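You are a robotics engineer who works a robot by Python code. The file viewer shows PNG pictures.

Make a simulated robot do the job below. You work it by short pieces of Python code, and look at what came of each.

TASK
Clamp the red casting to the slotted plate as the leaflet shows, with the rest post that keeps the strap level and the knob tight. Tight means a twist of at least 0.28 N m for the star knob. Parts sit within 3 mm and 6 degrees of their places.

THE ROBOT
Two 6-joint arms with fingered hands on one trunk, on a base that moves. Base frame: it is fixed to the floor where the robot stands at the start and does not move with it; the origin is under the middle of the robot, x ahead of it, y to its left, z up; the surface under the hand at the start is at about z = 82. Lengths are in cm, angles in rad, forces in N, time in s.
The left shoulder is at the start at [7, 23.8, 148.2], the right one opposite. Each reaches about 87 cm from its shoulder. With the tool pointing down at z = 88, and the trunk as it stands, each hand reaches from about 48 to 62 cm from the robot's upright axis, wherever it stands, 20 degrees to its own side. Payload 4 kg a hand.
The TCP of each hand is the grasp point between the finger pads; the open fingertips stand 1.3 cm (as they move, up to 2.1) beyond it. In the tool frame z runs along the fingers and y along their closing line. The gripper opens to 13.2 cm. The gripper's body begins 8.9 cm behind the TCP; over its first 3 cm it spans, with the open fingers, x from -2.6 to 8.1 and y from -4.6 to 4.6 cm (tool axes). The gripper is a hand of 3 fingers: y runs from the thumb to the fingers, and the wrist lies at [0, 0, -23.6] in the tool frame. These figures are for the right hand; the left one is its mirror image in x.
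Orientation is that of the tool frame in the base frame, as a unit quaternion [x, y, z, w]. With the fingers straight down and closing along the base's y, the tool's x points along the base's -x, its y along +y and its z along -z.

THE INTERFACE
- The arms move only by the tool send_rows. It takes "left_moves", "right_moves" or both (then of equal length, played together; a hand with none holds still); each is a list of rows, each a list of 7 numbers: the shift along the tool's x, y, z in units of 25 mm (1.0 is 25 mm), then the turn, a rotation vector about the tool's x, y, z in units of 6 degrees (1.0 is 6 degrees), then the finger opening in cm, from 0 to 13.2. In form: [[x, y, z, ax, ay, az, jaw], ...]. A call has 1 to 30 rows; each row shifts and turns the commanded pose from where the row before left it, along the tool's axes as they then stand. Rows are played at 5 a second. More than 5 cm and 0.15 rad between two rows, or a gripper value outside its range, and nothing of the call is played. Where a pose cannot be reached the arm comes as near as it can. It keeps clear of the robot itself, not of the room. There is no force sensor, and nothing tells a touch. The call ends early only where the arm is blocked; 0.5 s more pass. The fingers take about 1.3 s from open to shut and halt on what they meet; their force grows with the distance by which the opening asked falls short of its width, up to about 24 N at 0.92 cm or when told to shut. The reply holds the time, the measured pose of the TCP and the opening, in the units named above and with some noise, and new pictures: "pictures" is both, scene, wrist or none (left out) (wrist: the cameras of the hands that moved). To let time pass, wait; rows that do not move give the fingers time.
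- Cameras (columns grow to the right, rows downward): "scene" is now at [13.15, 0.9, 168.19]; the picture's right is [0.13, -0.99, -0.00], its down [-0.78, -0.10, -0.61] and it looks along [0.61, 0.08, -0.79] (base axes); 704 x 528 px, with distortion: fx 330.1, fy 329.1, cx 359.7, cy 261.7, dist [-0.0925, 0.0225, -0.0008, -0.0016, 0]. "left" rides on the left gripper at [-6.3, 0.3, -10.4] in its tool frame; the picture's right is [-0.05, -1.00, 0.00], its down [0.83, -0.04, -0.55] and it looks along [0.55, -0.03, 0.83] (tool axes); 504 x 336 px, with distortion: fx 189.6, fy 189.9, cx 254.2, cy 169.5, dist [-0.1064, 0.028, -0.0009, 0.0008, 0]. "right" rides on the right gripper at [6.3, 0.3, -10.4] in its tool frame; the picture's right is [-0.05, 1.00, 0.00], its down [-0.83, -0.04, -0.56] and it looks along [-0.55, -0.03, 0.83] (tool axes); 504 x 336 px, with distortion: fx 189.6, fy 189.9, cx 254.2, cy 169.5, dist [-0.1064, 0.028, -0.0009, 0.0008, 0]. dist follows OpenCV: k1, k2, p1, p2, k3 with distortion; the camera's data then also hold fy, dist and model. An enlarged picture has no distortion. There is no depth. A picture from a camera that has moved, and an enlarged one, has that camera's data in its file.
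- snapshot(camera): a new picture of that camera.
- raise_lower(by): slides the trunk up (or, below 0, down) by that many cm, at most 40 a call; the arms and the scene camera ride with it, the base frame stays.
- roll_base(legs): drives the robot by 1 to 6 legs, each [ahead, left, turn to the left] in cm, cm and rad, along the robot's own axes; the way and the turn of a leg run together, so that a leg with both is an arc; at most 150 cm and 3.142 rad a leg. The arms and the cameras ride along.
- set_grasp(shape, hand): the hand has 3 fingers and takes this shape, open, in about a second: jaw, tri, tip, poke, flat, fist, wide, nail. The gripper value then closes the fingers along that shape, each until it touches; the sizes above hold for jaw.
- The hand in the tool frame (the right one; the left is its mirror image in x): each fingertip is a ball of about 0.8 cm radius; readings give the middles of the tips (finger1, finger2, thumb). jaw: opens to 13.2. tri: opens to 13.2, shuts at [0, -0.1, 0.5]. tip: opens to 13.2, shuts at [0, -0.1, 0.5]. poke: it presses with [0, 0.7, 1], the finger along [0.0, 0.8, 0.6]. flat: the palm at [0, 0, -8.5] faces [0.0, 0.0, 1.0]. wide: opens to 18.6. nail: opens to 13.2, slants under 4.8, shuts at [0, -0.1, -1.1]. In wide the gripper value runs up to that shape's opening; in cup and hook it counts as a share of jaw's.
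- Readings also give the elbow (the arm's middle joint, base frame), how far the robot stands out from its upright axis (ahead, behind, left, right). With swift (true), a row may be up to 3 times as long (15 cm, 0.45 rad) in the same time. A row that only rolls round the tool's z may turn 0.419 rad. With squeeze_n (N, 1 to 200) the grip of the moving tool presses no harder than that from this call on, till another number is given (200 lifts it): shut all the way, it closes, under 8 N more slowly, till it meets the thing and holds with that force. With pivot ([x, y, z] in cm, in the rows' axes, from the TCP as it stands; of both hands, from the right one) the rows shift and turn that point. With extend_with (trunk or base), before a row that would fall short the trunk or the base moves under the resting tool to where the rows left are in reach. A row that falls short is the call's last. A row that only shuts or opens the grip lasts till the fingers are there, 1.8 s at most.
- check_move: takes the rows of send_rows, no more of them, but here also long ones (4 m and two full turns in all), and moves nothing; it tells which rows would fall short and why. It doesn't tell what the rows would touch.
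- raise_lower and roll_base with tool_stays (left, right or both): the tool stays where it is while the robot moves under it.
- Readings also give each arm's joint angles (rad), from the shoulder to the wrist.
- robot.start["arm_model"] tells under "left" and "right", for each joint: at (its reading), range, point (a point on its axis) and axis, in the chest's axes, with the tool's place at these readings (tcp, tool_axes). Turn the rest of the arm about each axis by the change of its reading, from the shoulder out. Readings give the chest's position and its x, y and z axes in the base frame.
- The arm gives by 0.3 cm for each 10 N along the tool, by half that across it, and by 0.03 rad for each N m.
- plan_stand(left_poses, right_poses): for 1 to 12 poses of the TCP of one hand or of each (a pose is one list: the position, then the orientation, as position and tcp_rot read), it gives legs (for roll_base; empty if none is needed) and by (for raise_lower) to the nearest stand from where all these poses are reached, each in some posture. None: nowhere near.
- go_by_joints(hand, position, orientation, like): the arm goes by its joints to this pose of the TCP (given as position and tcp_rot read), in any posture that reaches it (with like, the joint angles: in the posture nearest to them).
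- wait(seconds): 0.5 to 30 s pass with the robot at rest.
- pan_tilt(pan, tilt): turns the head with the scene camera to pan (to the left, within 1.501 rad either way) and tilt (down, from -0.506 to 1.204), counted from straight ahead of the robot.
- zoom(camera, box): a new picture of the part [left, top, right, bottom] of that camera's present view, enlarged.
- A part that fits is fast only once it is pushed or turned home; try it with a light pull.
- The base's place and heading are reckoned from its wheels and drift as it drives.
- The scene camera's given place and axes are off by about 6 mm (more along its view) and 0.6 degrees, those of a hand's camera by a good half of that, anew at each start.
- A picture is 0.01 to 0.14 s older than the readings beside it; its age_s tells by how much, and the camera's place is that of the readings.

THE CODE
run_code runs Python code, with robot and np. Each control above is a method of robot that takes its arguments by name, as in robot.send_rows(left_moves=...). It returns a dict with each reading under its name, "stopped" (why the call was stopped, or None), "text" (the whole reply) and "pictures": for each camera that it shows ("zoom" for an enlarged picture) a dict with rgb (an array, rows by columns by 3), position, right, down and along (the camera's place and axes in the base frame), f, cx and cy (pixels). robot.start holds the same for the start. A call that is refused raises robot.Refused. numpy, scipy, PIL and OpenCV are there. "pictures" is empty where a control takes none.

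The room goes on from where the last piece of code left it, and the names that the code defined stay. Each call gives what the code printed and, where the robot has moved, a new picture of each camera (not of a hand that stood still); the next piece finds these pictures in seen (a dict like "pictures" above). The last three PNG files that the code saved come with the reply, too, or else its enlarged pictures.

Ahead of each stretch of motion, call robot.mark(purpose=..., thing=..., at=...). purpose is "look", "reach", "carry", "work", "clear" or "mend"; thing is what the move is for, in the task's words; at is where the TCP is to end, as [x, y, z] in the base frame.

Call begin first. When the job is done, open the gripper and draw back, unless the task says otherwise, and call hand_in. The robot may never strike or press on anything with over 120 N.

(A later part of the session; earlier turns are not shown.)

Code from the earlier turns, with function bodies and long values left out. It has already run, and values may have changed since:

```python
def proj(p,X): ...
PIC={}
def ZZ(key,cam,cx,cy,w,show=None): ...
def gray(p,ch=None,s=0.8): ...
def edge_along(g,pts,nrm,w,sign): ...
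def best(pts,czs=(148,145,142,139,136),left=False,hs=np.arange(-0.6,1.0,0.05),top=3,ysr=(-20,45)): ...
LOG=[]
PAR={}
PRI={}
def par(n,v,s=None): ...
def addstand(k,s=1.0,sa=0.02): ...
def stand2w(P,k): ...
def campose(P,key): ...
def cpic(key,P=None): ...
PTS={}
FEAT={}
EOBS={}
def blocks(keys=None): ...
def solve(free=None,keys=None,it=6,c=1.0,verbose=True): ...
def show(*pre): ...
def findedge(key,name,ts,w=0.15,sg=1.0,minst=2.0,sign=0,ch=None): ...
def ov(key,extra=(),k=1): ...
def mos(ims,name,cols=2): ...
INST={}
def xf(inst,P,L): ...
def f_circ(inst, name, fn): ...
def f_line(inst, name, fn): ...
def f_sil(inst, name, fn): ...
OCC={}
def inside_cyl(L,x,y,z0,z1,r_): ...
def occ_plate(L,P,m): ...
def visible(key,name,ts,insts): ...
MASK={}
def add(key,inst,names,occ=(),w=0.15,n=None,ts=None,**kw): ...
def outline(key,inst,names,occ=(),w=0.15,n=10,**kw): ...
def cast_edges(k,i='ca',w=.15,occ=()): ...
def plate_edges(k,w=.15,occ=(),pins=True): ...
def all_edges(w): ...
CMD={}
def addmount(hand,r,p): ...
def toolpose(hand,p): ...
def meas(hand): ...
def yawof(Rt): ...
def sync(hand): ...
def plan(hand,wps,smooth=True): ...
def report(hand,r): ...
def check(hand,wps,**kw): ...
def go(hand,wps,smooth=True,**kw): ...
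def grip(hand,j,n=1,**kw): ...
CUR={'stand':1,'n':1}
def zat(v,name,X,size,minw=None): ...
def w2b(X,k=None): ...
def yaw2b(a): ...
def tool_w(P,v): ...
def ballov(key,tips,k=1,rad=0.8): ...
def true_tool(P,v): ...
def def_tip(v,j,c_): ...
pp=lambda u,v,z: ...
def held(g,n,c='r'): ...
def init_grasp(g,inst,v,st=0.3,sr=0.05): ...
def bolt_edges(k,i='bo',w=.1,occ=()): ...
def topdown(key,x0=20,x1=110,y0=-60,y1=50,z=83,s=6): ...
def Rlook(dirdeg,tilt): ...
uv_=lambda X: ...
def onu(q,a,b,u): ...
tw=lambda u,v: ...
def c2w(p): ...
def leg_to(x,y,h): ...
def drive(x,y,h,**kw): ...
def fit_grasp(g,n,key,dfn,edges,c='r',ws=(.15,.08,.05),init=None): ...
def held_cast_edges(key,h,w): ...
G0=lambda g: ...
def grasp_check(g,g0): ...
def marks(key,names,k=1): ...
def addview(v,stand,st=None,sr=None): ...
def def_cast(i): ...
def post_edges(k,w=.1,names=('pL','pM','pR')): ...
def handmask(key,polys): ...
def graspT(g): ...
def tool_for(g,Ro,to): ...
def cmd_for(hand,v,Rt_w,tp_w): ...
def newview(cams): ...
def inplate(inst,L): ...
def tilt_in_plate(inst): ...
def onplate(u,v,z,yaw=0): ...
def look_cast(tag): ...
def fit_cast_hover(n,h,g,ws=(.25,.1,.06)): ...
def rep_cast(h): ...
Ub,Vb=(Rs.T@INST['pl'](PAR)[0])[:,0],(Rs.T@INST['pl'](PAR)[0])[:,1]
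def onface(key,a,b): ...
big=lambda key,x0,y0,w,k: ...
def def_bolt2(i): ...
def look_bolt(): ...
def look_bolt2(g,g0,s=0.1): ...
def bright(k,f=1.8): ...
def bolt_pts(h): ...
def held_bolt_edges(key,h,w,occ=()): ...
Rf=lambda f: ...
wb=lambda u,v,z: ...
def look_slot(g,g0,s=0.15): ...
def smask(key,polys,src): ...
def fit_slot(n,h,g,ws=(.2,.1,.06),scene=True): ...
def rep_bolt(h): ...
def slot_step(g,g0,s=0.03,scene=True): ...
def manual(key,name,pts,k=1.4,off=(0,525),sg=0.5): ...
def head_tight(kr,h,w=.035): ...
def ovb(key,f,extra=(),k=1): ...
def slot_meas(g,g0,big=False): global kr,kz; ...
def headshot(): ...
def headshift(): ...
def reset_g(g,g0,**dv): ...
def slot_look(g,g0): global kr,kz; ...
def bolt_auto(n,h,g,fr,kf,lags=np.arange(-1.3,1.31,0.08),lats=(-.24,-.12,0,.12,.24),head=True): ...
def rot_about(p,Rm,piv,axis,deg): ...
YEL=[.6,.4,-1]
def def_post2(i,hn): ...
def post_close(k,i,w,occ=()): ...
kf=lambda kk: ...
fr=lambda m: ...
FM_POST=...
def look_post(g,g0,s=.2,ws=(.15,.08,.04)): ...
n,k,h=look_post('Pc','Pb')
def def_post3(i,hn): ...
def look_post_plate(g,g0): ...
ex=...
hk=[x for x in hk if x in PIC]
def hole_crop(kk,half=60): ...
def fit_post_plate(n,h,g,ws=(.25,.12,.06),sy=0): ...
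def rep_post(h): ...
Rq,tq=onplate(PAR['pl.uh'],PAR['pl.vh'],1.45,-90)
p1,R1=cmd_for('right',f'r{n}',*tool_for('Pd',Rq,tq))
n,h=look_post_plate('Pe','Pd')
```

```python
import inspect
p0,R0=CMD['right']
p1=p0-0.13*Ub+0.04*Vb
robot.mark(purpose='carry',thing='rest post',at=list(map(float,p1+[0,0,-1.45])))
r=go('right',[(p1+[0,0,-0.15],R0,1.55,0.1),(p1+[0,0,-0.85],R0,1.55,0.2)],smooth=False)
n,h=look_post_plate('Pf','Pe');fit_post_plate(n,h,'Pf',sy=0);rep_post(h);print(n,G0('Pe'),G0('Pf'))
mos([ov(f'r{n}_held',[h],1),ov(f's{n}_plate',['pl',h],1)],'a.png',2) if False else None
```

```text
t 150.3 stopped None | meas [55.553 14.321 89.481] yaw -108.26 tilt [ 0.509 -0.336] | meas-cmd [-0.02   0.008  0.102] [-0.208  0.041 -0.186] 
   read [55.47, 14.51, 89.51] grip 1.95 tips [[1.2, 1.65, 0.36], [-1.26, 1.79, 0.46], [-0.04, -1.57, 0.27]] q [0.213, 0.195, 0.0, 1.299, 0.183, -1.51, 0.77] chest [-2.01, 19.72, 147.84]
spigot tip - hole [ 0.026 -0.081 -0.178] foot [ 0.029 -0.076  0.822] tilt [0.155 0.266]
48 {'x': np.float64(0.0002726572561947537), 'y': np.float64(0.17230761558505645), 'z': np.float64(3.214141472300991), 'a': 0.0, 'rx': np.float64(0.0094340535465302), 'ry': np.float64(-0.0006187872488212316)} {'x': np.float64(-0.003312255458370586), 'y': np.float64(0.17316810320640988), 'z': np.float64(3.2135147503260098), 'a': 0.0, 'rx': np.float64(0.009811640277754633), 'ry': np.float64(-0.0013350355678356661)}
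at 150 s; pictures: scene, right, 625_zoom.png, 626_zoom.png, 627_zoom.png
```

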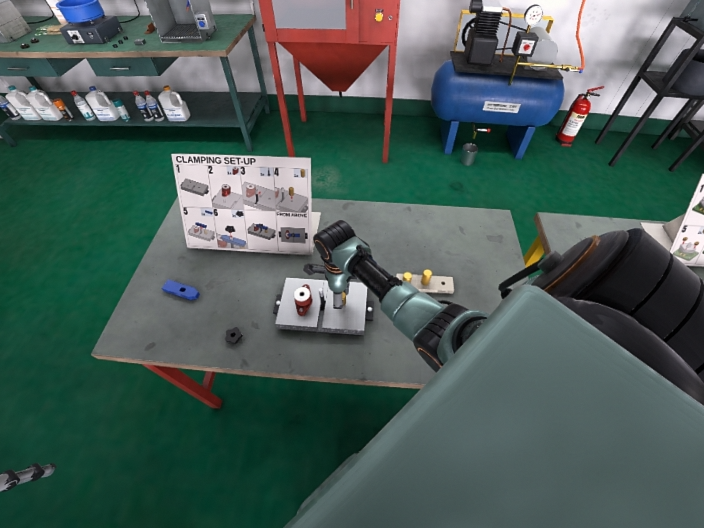

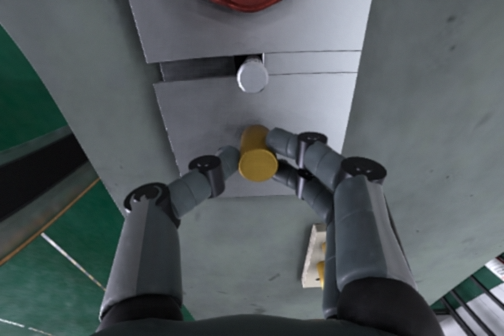

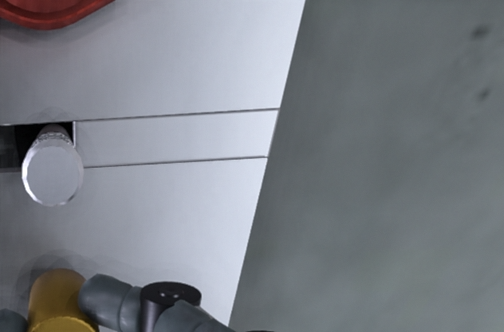

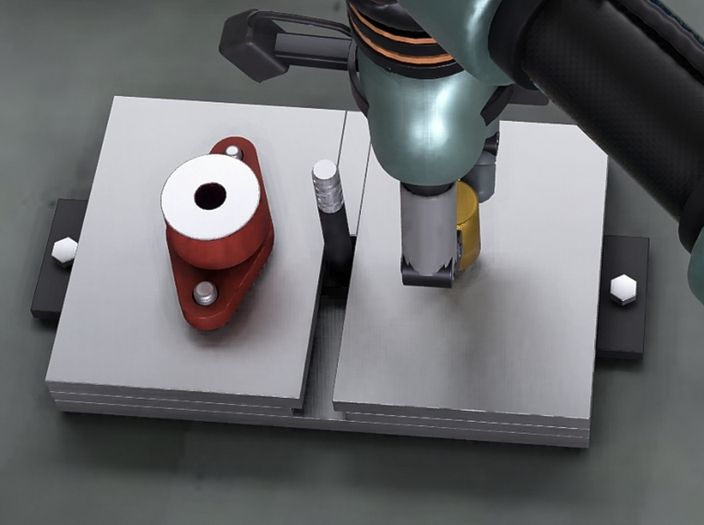

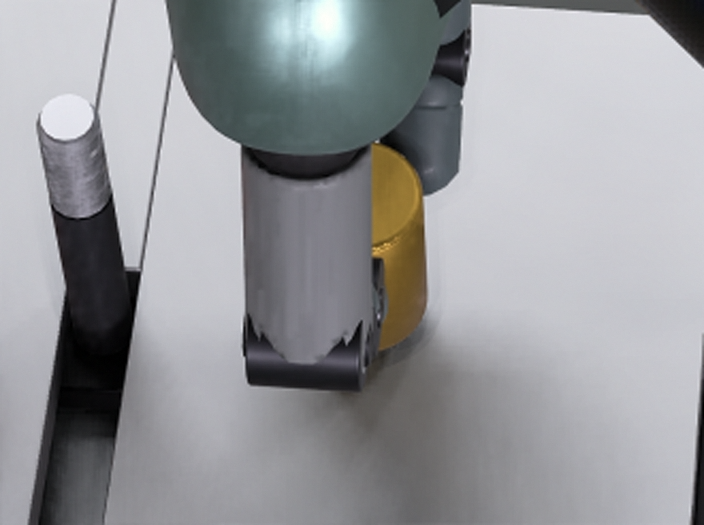

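```python
p0,R0=CMD['right']
r=go('right',[(p0+0.03*Vb+[0,0,-0.92],R0,1.55,0.2)],smooth=False)
n,h=look_post_plate('Pg','Pf');fit_post_plate(n,h,'Pg',sy=0);rep_post(h);print(n,G0('Pg'))
```

```text
t 151.7 stopped None | meas [55.569 14.338 88.776] yaw -108.21 tilt [ 0.516 -0.31 ] | meas-cmd [-0.014 -0.004  0.317] [-0.182  0.034 -0.135] 
   read [55.51, 14.55, 88.65] grip 1.99 tips [[1.2, 1.65, 0.36], [-1.26, 1.79, 0.46], [-0.04, -1.57, 0.27]] q [0.22, 0.19, 0.0, 1.264, 0.178, -1.482, 0.766] chest [-2.07, 19.82, 147.93]
spigot tip - hole [ 0.022 -0.026 -0.957] foot [ 0.025 -0.016  0.043] tilt [0.178 0.603]
49 {'x': np.float64(-0.02617016394180054), 'y': np.float64(0.1754897427373003), 'z': np.float64(3.156666689752662), 'a': 0.0, 'rx': np.float64(0.010229965405232801), 'ry': np.float64(-0.008874708012787046)}
at 152 s; pictures: scene, right, 636_zoom.png, 637_zoom.png, 638_zoom.png
```

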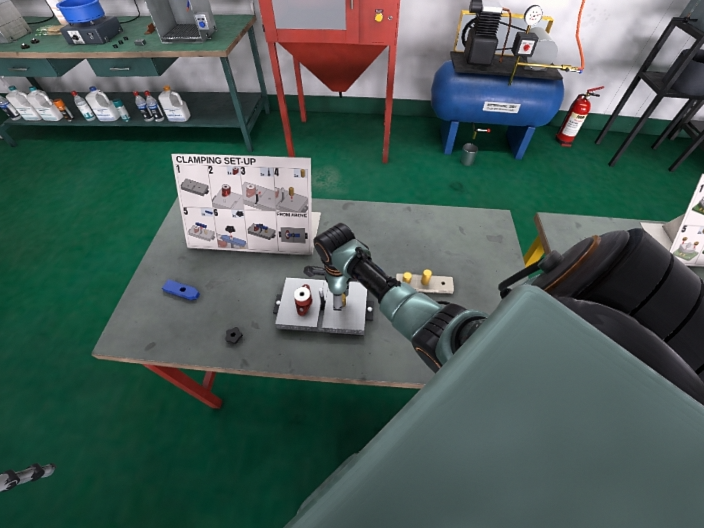

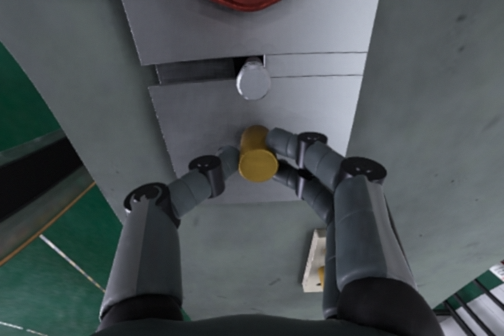

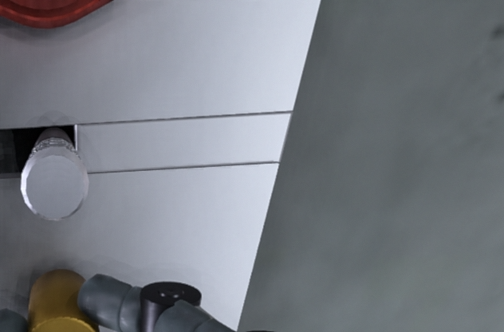

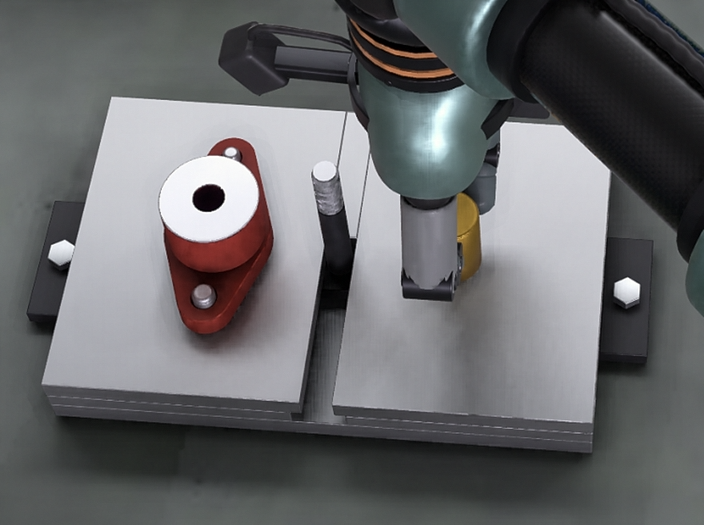

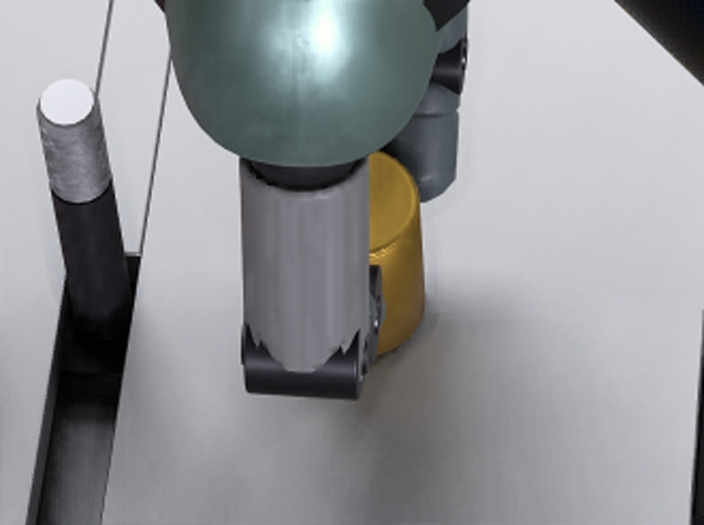

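```python
import types
pts=[(66,59,84),(66,59,94),(53.1,48.3,84),(57.7,23.1,90),(57.7,23.1,99)]
best(pts,left=True,hs=np.arange(-0.8,0.7,0.05),top=5,ysr=(-10,45))
print(robot.start['arm_model']['left'])
print([ (k,round(float(v),3)) for k,v in PAR.items() if k.startswith(('b6','b5','pl.','ml','mr','ms'))])
print(CUR, list(PAR.keys())[:60])
```

```text
[(0.25, 0.0, 41.0, -0.8, 148.0), (0.23, 20.0, 6.0, -0.35, 148.0), (0.23, 0.0, 39.0, -0.75, 148.0), (0.22, 1.0, 35.0, -0.7, 148.0), (0.21, 21.0, 5.0, -0.3, 148.0)]
[(0.24, -3.0, 44.0, -0.8, 145.0), (0.23, -3.0, 42.0, -0.75, 145.0), (0.2, -2.0, 39.0, -0.7, 145.0), (0.19, -2.0, 36.0, -0.65, 145.0), (0.17, 19.0, 3.0, -0.3, 145.0)]
[(0.21, -6.0, 44.0, -0.8, 142.0), (0.2, -5.0, 44.0, -0.75, 142.0), (0.19, -5.0, 42.0, -0.7, 142.0), (0.17, 21.0, -2.0, -0.2, 142.0), (0.17, -5.0, 40.0, -0.65, 142.0)]
[(0.18, -7.0, 43.0, -0.7, 139.0), (0.18, -8.0, 44.0, -0.8, 139.0), (0.18, -8.0, 43.0, -0.75, 139.0), (0.16, -7.0, 39.0, -0.65, 139.0), (0.14, -6.0, 38.0, -0.6, 139.0)]
[(0.17, -9.0, 43.0, -0.7, 136.0), (0.17, -10.0, 44.0, -0.75, 136.0), (0.15, -8.0, 42.0, -0.65, 136.0), (0.15, -10.0, 44.0, -0.8, 136.0), (0.13, -8.0, 40.0, -0.6, 136.0)]
{'at': [0.33475, 0.34174, 0.0, 1.55544, 0.33999, -1.89002, 1.56521], 'range': [[-1.15192, 2.96706], [-0.40143, 2.56563], [0.0, 0.0], [0.03491, 2.51327], [-2.86234, 2.86234], [-2.00713, 2.00713], [-3.00197, 3.00197]], 'point': [[6.69, 16.88, 0.05], [6.69, 23.86, 0.04], [9.68, 27.07, -8.51], [19.49, 34.58, -27.48], [29.96, 35.63, -26.96], [50.3, 35.75, -20.16], [50.32, 35.75, -25.66]], 'axis': [[0.0, -1.0, 0.0006], [0.9438, 0.0002, 0.3305], [0.0, 0.0, 0.0], [0.1107, -0.9424, -0.3157], [-0.9485, -0.0053, -0.3168], [0.0054, -1.0, 0.0006], [-0.0032, 0.0006, 1.0]], 'slides': [False, False, False, False, False,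 False, False], 'tcp': [50.38, 35.74, -43.79], 'tool_axes': [[-1.0, 0.0001, -0.0032], [0.0001, 1.0, -0.0006], [0.0032, -0.0006, -1.0]]}
[('pl.x', 57.619), ('pl.y', 23.122), ('pl.a', -0.257), ('pl.hv', 11.998), ('pl.hu', 7.507), ('pl.h', 3.055), ('pl.sv', -0.006), ('pl.wn', 0.718), ('pl.ue', 0.694), ('pl.u1', -3.369), ('pl.v1', 5.404), ('pl.u2', 3.841), ('pl.v2', 5.416), ('pl.hp', 1.641), ('pl.uh', -0.002), ('pl.vh', -5.219), ('pl.rh', 0.537), ('pl.r1', 0.478), ('pl.r2', 0.395), ('pl.rt1', 0.363), ('pl.rt2', 0.246), ('pl.dn', 0.9), ('pl.df', 2.0), ('pl.wt', 1.2), ('b5.x', 1.207), ('b5.y', 1.912), ('b5.a', 0.039), ('b6.x', 1.562), ('b6.y', 3.834), ('b6.a', 0.06), ('pl.ro', 0.6)]
{'stand': 6, 'n': 49} ['cs.t0', 'cs.r0', 'cs.t1', 'cs.r1', 'cs.t2', 'cs.r2', 'cr.t0', 'cr.r0', 'cr.t1', 'cr.r1', 'cr.t2', 'cr.r2', 'cl.t0', 'cl.r0', 'cl.t1', 'cl.r1', 'cl.t2', 'cl.r2', 'b0.x', 'b0.y', 'b0.a', 'b1.x', 'b1.y', 'b1.a', 'vs0.t0', 'vs0.r0', 'vs0.t1', 'vs0.r1', 'vs0.t2', 'vs0.r2', 'vr0.t0', 'vr0.r0', 'vr0.t1', 'vr0.r1', 'vr0.t2', 'vr0.r2', 'vl0.t0', 'vl0.r0', 'vl0.t1', 'vl0.r1', 'vl0.t2', 'vl0.r2', 'vs1.t0', 'vs1.r0', 'vs1.t1', 'vs1.r1', 'vs1.t2', 'vs1.r2', 'vr1.t0', 'vr1.r0', 'vr1.t1', 'vr1.r1', 'vr1.t2', 'vr1.r2', 'vl1.t0', 'vl1.r0', 'vl1.t1', 'vl1.r1', 'vl1.t2', 'vl1.r2']
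at 152 s; pictures: none, as the robot has not moved
```

```python
best(pts,left=False,hs=np.arange(0.0,1.4,0.05),top=5,ysr=(15,90),czs=(148,145,142))
print(LOG[-1]['text'][:2500])
print([(k,[round(float(PAR[f'b{k}.{c}']),2) for c in 'xya']) for k in range(7)])
print([np.round(r['robot x, y, heading'],2).tolist() for r in LOG if 'robot x, y, heading' in r][::8])
```

```text
[(0.29, 21.0, 86.0, 0.05, 148.0), (0.29, 18.0, 84.0, 0.1, 148.0), (0.29, 15.0, 82.0, 0.15, 148.0), (0.29, 12.0, 79.0, 0.2, 148.0), (0.26, 9.0, 78.0, 0.25, 148.0)]
[(0.29, 9.0, 79.0, 0.2, 145.0), (0.29, 7.0, 78.0, 0.25, 145.0), (0.27, 11.0, 81.0, 0.15, 145.0), (0.26, 15.0, 85.0, 0.1, 145.0), (0.25, 18.0, 87.0, 0.05, 145.0)]
[(0.27, 5.0, 78.0, 0.25, 142.0), (0.26, 6.0, 79.0, 0.2, 142.0), (0.26, 3.0, 74.0, 0.3, 142.0), (0.25, 7.0, 80.0, 0.15, 142.0), (0.23, 9.0, 82.0, 0.1, 142.0)]
clock: 151.7
left_position: [19.95, 75.28, 106.02]
left_tcp_rot: [-0.372, 0.928, 0.0, 0.0]
left_grip_width: 13.19
left_shape: jaw
left_fingertips: [[-1.24, 7.38, 0.43], [1.17, 7.36, 0.47], [-0.04, -7.47, 0.4]]
left_joint angles: [0.204, 0.504, 0.0, 1.749, 0.529, -1.929, 1.92]
left_elbow: [-7.48, 61.41, 121.07]
right_position: [55.51, 14.55, 88.65]
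right_tcp_rot: [0.811, 0.586, 0.003, 0.005]
right_grip_width: 1.99
right_shape: tip
right_fingertips: [[1.2, 1.65, 0.36], [-1.26, 1.79, 0.46], [-0.04, -1.57, 0.27]]
right_joint angles: [0.22, 0.19, 0.0, 1.264, 0.178, -1.482, 0.766]
right_elbow: [26.96, 1.47, 118.06]
right joints allow a turn about the tool's z of: [2.094, -3.665]
trunk travel left (down, up): [-92.6, 1.4]
robot x, y, heading: [-2.3, 19.46, 0.505]
stands out: [55.5, 26.0, 46.6, 38.0]
chest position: [-2.07, 19.82, 147.93]
chest axes: [[0.8757, 0.4829, -0.0019], [-0.4829, 0.8757, -0.0005], [0.0014, 0.0014, 1.0]]
head pan, tilt: [-0.749, 0.948]
[(0, [0.05, -0.07, -0.0]), (1, [0.0, 0.0, 0.0]), (2, [0.26, 1.03, 0.02]), (3, [0.0, 0.0, 0.0]), (4, [0.0, 0.0, 0.0]), (5, [1.21, 1.91, 0.04]), (6, [1.56, 3.83, 0.06])]
[[13.01, 9.0, 0.0], [-1.16, 18.93, 0.55], [22.97, 65.83, 0.34], [-2.3, 19.46, 0.5], [-2.3, 19.46, 0.5], [-2.3, 19.46, 0.5], [-2.3, 19.46, 0.5], [-2.3, 19.46, 0.5]]
at 152 s; pictures: none, as the robot has not moved
```

```python
p0,R0=CMD['right']
robot.mark(purpose='clear',thing='rest post',at=[56.0,10.0,106.0])
r=go('right',[(p0+[0,0,0.15],R0,3.0,0.15),(p0+[0,0,0.3],R0,4.2,0.15),(p0+[0,0,0.6],R0,4.6,0.3),(p0+[0,0,5],R0,4.6,1.5),(np.array([56,10,106.]),R0,4.6,3)],smooth=False)
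n=newview('rs');print(n)
zat(f's{n}','plate',xf('pl',PAR,[0,0,1]),14)
zat(f'r{n}','plate',xf('pl',PAR,[0,0,1]),13)
zat(f's{n}','strap',np.array([66,59,83.5]),8)
zat(f's{n}','knob',np.array([53.14,48.33,83.3]),4.5)
mos([PIC[f's{n}_plate']['rgb'],PIC[f'r{n}_plate']['rgb'],PIC[f's{n}_strap']['rgb'],PIC[f's{n}_knob']['rgb']],'a.png',2)
```

```text
t 154.5 stopped None | meas [ 55.766  10.178 106.032] yaw -108.23 tilt [ 0.456 -0.247] | meas-cmd [-0.234  0.178  0.032] [-0.119  0.094 -0.155] 
   read [55.82, 10.09, 106.05] grip 4.51 tips [[1.17, 3.16, 0.54], [-1.14, 3.04, 0.43], [0.05, -3.15, 0.37]] q [0.202, 0.449, 0.0, 1.778, 0.466, -1.953, 0.915] chest [-2.01, 19.7, 147.92]
50
at 154 s; pictures: scene, right, a.png
```

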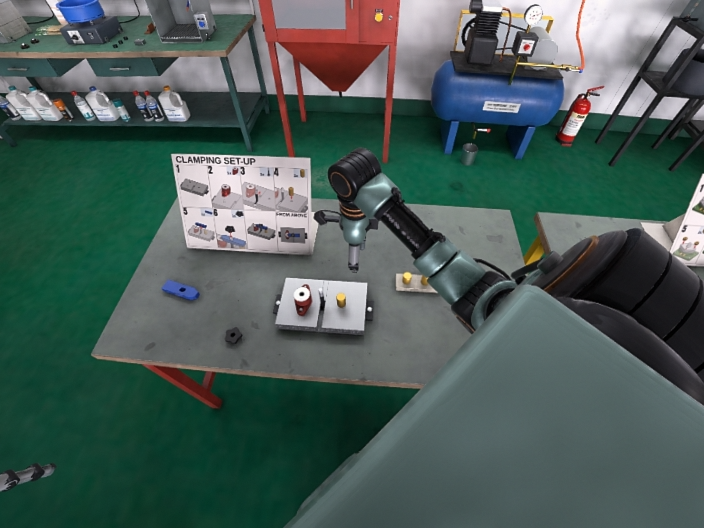

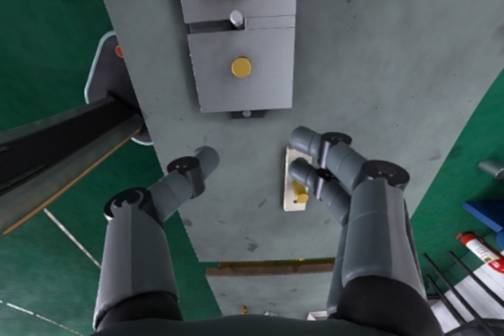

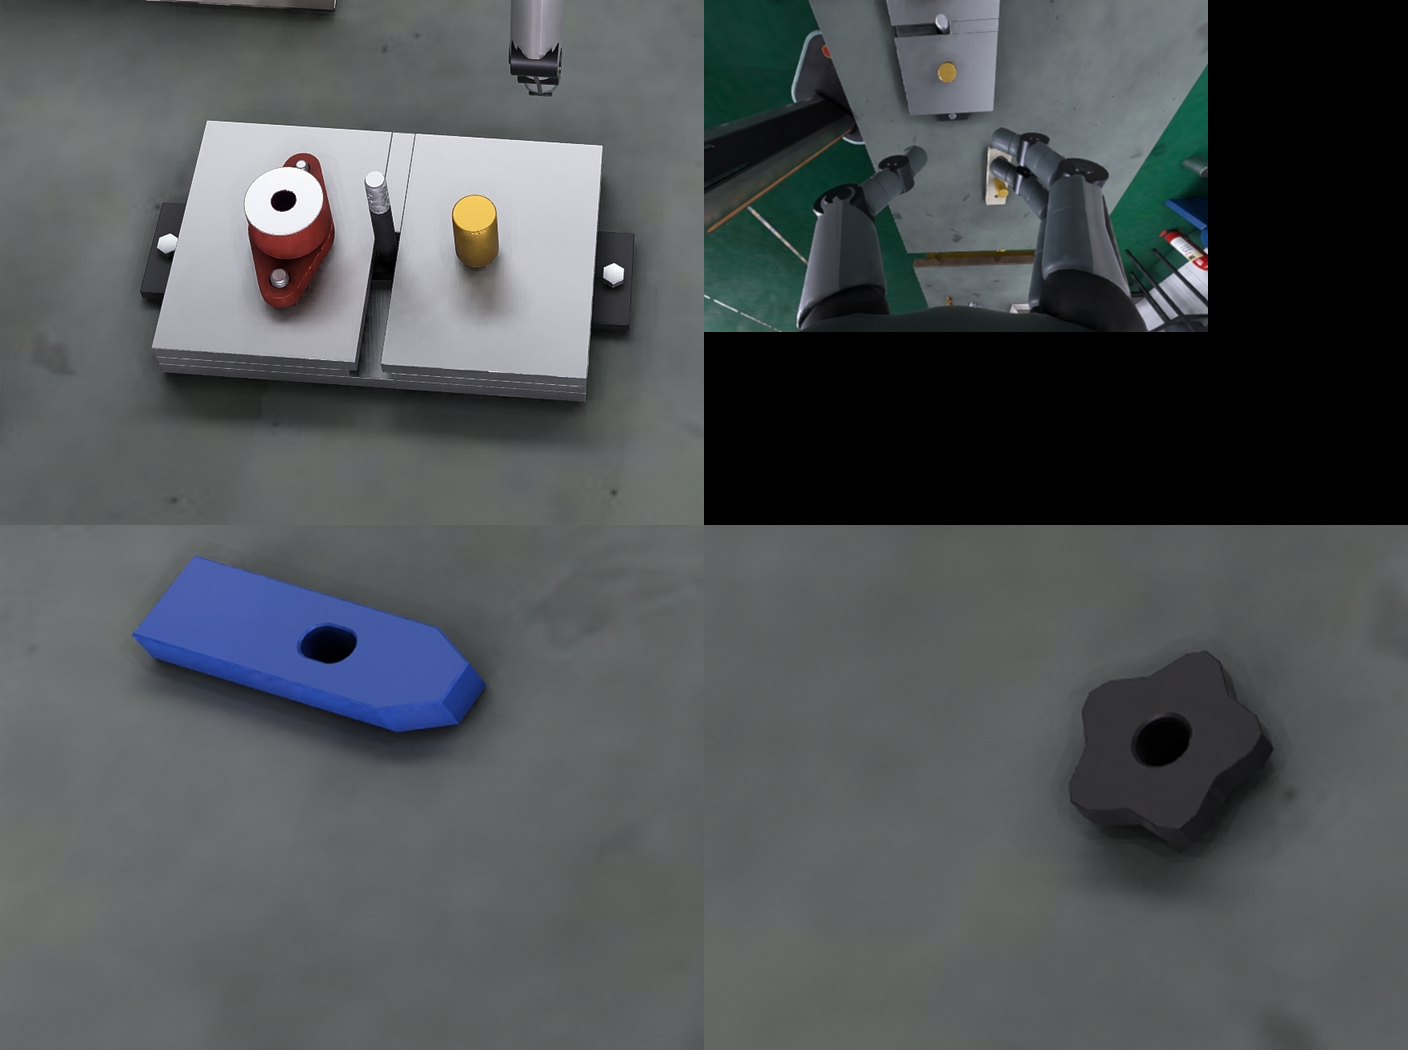

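```python
ZZ('lf5','scene',201,230,46);ZZ('lf6','scene',232,231,46);ZZ('lf7','scene',262,232,46);ZZ('lf8','scene',294,233,46)
mos([PIC[k]['rgb'] for k in ('lf5','lf6','lf7','lf8')],'a.png',2)
ZZ('s50_strap','scene',181,290,50);ZZ('s50_knob','scene',234,336,36)
mos([PIC['s50_strap']['rgb'],bright('s50_knob',2.0),PIC['s1_strap']['rgb'],PIC['l1_strap']['rgb']],'b.png',2)
print([k for k in PIC if 'strap' in k or 'knob' in k or 'leaf' in k or k.startswith('lf')])
```

```text
Traceback (most recent call last):
  File "code107", line 4, in <module>
    mos([PIC['s50_strap']['rgb'],bright('s50_knob',2.0),PIC['s1_strap']['rgb'],PIC['l1_strap']['rgb']],'b.png',2)
    ~~~^^^^^^^^^^^^^^^^^^^^^^^^^^^^^^^^^^^^^^^^^^^^^^^^^^^^^^^^^^^^^^^^^^^^^^^^^^^^^^^^^^^^^^^^^^^^^^^^^^^^^^^^^^
AttributeError: 'str' object has no attribute 'shape'
at 154 s; pictures: a.png
```

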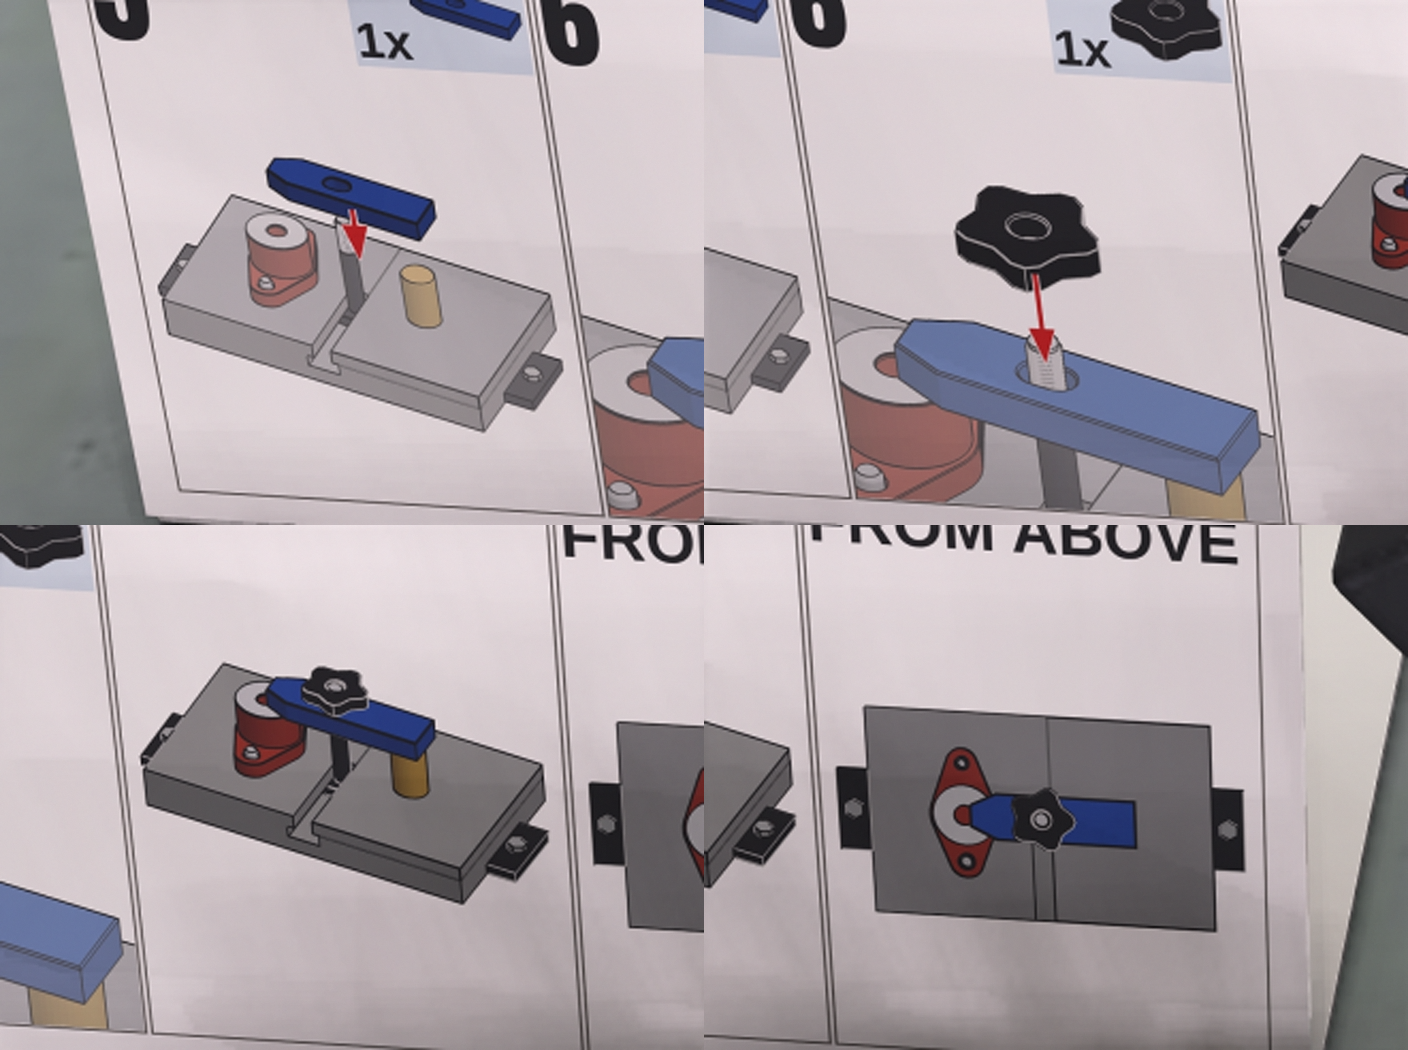

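```python
print([k for k in PIC if 'strap' in k or 'knob' in k or 'leaf' in k or k.startswith('lf')])
def br(k,f=2.0): return np.clip(PIC[k]['rgb'].astype(float)*f,0,255).astype(np.uint8)
mos([PIC['s50_strap']['rgb'],br('s50_knob',2.0),PIC['s1_strap']['rgb'],PIC['l1_strap']['rgb']],'b.png',2)
```

```text
['l0_knob', 's0_knob', 's1_leaf', 'l1_strap', 's1_knob', 's1_strap', 'l1_knob', 'r16_knob', 's50_strap', 's50_knob', 'lf5', 'lf6', 'lf7', 'lf8', 's50_knobb']
-- f_circ
-- f_line
-- f_sil
-- xf
-- add
-- outline
-- solve
-- blocks
-- campose
-- addstand
-- stand2w
-- findedge
-- visible
-- handmask
-- held
-- init_grasp
-- graspT
-- tool_for
-- cmd_for
-- true_tool
-- def_tip
at 154 s; pictures: b.png
```

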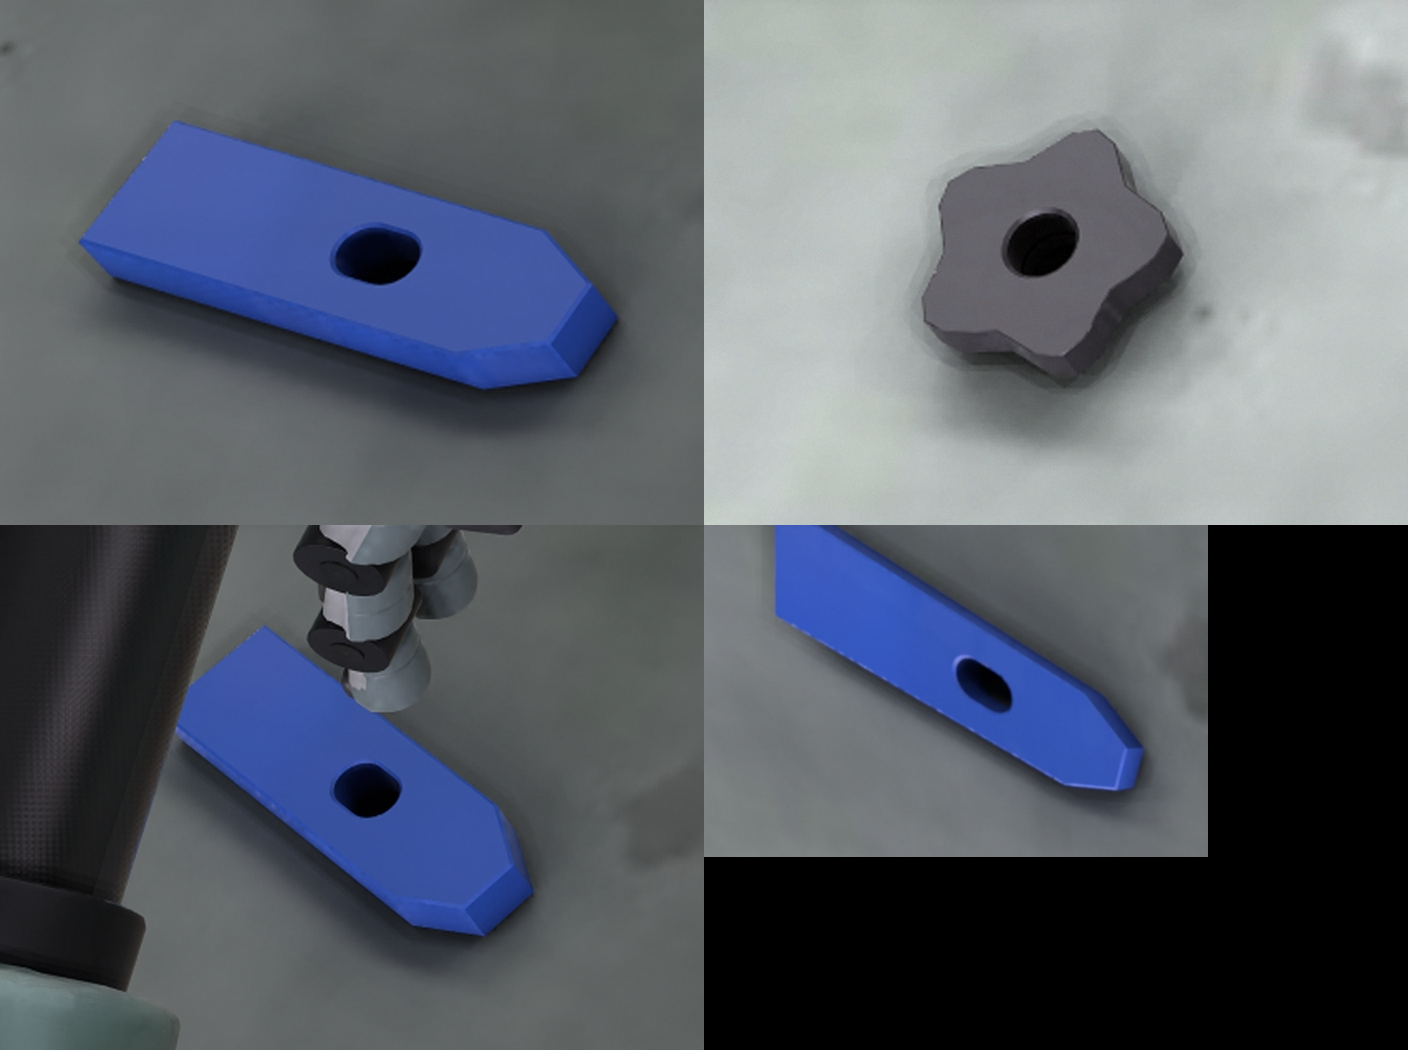

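```python
import dis,io
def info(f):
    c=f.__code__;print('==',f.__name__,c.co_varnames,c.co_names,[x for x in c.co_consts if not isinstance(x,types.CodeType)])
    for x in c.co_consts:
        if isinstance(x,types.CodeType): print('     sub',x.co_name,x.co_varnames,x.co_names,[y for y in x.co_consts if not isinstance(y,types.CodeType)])
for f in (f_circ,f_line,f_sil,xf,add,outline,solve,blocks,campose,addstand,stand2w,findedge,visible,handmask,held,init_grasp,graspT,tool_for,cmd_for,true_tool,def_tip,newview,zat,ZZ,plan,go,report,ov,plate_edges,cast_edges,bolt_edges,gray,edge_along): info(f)
print([k for k in FEAT if k.startswith('pl')],[k for k in FEAT if k.startswith('bp')],list(INST)[:20],YEL)
print(INST['pl'](PAR),INST['bp'](PAR))
```

```text
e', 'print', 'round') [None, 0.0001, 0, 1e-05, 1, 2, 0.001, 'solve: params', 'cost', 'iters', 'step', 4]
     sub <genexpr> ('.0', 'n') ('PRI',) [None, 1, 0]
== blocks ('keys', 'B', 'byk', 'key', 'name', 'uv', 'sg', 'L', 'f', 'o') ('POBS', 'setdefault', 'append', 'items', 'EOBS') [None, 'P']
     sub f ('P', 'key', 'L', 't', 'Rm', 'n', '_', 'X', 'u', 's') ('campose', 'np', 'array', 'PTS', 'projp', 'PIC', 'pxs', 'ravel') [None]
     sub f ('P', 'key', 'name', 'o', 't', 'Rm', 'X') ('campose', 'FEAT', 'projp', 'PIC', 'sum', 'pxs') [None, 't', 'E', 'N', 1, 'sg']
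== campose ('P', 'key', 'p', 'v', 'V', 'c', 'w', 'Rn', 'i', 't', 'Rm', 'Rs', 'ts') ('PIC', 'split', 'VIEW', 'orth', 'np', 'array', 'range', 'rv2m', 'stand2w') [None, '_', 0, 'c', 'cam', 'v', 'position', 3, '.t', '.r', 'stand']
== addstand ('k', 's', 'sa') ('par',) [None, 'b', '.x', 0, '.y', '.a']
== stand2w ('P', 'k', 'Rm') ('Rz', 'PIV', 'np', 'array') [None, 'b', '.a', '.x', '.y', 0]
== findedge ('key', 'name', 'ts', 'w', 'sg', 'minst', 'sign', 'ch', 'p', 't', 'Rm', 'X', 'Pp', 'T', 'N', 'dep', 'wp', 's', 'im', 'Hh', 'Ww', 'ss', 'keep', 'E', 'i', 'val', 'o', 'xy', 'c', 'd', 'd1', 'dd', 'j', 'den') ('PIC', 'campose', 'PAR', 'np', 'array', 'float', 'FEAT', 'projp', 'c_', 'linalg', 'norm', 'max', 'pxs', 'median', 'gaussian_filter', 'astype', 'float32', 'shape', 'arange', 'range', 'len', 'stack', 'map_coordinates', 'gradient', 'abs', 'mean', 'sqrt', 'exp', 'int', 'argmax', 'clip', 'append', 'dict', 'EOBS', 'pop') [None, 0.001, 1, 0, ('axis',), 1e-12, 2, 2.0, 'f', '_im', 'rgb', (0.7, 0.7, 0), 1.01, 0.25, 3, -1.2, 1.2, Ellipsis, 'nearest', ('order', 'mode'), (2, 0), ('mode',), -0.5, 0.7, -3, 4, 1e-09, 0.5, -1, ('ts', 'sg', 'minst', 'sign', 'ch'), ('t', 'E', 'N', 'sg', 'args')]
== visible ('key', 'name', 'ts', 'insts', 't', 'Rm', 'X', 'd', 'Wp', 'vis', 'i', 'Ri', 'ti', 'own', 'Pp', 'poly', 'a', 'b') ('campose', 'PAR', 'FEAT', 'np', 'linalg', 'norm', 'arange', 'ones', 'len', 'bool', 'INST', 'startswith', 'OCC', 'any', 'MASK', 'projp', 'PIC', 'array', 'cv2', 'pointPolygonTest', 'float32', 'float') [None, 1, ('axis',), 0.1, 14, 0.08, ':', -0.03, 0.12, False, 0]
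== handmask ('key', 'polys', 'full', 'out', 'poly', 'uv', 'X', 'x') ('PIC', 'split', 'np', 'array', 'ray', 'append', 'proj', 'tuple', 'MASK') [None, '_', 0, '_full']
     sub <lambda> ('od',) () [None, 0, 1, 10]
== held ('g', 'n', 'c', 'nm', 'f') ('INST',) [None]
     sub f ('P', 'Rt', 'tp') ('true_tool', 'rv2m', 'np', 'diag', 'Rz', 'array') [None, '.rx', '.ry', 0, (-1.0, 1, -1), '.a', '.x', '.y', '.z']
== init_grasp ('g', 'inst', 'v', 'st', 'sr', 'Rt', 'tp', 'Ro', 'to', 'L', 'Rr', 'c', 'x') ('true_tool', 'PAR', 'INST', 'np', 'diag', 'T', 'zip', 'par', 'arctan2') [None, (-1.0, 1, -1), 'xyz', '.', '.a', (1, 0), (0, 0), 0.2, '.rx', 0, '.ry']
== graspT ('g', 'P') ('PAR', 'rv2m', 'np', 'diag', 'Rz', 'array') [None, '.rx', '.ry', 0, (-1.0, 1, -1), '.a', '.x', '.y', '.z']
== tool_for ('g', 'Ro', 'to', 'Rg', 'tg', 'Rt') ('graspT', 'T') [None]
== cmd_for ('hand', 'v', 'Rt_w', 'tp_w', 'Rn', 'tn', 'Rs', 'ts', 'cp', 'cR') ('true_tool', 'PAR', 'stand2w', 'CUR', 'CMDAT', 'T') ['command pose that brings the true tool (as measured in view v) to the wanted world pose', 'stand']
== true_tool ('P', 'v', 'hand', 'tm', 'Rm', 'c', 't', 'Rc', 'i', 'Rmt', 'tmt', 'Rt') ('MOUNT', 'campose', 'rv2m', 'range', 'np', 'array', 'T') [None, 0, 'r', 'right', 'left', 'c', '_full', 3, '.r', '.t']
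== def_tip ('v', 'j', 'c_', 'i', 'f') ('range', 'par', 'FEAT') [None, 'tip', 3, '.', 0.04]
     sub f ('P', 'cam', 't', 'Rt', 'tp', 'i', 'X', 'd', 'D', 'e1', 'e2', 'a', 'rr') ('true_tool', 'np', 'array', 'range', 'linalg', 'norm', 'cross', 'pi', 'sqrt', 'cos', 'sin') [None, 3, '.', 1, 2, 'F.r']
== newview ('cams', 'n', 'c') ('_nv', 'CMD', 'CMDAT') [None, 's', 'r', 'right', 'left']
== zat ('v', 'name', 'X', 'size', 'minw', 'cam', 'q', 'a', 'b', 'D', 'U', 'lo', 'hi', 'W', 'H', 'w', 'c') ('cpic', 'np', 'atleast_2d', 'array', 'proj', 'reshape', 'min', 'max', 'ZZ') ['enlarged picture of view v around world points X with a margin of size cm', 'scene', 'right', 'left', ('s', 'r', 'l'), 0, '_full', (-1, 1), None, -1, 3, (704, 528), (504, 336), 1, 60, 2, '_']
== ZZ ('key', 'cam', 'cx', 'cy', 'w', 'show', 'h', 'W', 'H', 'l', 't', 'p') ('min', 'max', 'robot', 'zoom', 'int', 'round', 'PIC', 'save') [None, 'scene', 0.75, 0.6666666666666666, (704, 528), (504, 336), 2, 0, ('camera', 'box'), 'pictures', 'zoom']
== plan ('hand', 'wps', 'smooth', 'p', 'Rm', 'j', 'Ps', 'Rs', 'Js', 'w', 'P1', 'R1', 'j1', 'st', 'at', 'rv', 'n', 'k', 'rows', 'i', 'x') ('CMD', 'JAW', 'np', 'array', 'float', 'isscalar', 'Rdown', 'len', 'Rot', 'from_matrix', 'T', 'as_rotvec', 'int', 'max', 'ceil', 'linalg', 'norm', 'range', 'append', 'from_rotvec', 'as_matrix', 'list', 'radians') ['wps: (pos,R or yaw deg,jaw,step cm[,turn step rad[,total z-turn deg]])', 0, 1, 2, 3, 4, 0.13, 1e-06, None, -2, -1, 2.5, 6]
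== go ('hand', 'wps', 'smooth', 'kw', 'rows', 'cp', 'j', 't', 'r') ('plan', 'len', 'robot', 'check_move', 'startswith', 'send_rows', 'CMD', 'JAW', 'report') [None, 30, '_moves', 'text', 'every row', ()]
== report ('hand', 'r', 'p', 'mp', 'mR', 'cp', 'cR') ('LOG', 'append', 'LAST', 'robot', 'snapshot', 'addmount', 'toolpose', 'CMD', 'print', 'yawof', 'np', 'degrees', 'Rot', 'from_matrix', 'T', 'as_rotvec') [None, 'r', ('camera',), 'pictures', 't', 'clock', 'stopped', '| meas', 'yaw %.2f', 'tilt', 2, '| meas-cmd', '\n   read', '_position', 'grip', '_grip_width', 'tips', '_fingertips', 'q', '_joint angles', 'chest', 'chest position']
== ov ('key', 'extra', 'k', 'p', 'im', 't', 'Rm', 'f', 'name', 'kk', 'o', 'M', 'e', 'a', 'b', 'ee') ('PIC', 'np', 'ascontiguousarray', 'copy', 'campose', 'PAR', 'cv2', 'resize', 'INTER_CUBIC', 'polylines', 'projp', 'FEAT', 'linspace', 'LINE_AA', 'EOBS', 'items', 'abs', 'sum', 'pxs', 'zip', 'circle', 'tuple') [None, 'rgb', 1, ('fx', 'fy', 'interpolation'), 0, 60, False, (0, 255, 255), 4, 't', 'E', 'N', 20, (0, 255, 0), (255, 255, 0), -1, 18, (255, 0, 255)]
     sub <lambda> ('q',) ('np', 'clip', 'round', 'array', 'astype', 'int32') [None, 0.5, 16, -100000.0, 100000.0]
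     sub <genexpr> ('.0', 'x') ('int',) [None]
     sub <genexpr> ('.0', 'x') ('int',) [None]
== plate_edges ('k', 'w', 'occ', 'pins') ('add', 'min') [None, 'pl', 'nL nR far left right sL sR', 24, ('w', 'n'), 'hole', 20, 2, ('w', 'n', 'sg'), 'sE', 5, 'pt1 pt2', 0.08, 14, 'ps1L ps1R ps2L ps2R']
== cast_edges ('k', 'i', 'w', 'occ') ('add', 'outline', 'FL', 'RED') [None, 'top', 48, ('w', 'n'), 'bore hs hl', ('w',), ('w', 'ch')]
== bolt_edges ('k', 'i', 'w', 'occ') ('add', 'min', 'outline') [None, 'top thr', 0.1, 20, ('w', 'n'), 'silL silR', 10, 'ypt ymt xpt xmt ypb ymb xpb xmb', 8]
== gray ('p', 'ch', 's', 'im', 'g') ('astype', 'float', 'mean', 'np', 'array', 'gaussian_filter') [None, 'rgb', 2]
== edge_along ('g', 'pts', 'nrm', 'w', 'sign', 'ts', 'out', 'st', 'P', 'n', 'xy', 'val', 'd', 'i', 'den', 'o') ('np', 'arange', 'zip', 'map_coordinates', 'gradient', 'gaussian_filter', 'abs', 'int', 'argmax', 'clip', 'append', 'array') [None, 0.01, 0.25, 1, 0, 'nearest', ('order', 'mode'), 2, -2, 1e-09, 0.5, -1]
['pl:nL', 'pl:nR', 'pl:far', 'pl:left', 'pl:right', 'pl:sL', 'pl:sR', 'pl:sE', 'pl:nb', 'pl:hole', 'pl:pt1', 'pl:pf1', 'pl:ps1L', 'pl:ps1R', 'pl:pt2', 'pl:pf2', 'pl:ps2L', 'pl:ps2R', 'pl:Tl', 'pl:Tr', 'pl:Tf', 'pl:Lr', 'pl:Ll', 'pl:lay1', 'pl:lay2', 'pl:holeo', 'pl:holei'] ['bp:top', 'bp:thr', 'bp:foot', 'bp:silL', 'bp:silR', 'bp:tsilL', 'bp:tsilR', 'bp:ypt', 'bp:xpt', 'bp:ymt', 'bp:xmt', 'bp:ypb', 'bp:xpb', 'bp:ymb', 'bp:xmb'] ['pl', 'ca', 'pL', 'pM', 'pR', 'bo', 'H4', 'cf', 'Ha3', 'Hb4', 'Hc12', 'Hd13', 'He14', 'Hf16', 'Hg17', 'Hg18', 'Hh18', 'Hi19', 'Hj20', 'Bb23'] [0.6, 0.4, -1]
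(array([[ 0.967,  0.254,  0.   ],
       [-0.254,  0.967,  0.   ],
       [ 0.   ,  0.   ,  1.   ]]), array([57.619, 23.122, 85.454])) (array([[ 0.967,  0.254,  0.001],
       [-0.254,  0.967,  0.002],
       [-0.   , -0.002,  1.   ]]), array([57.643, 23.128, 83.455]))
at 154 s; pictures: none, as the robot has not moved
```

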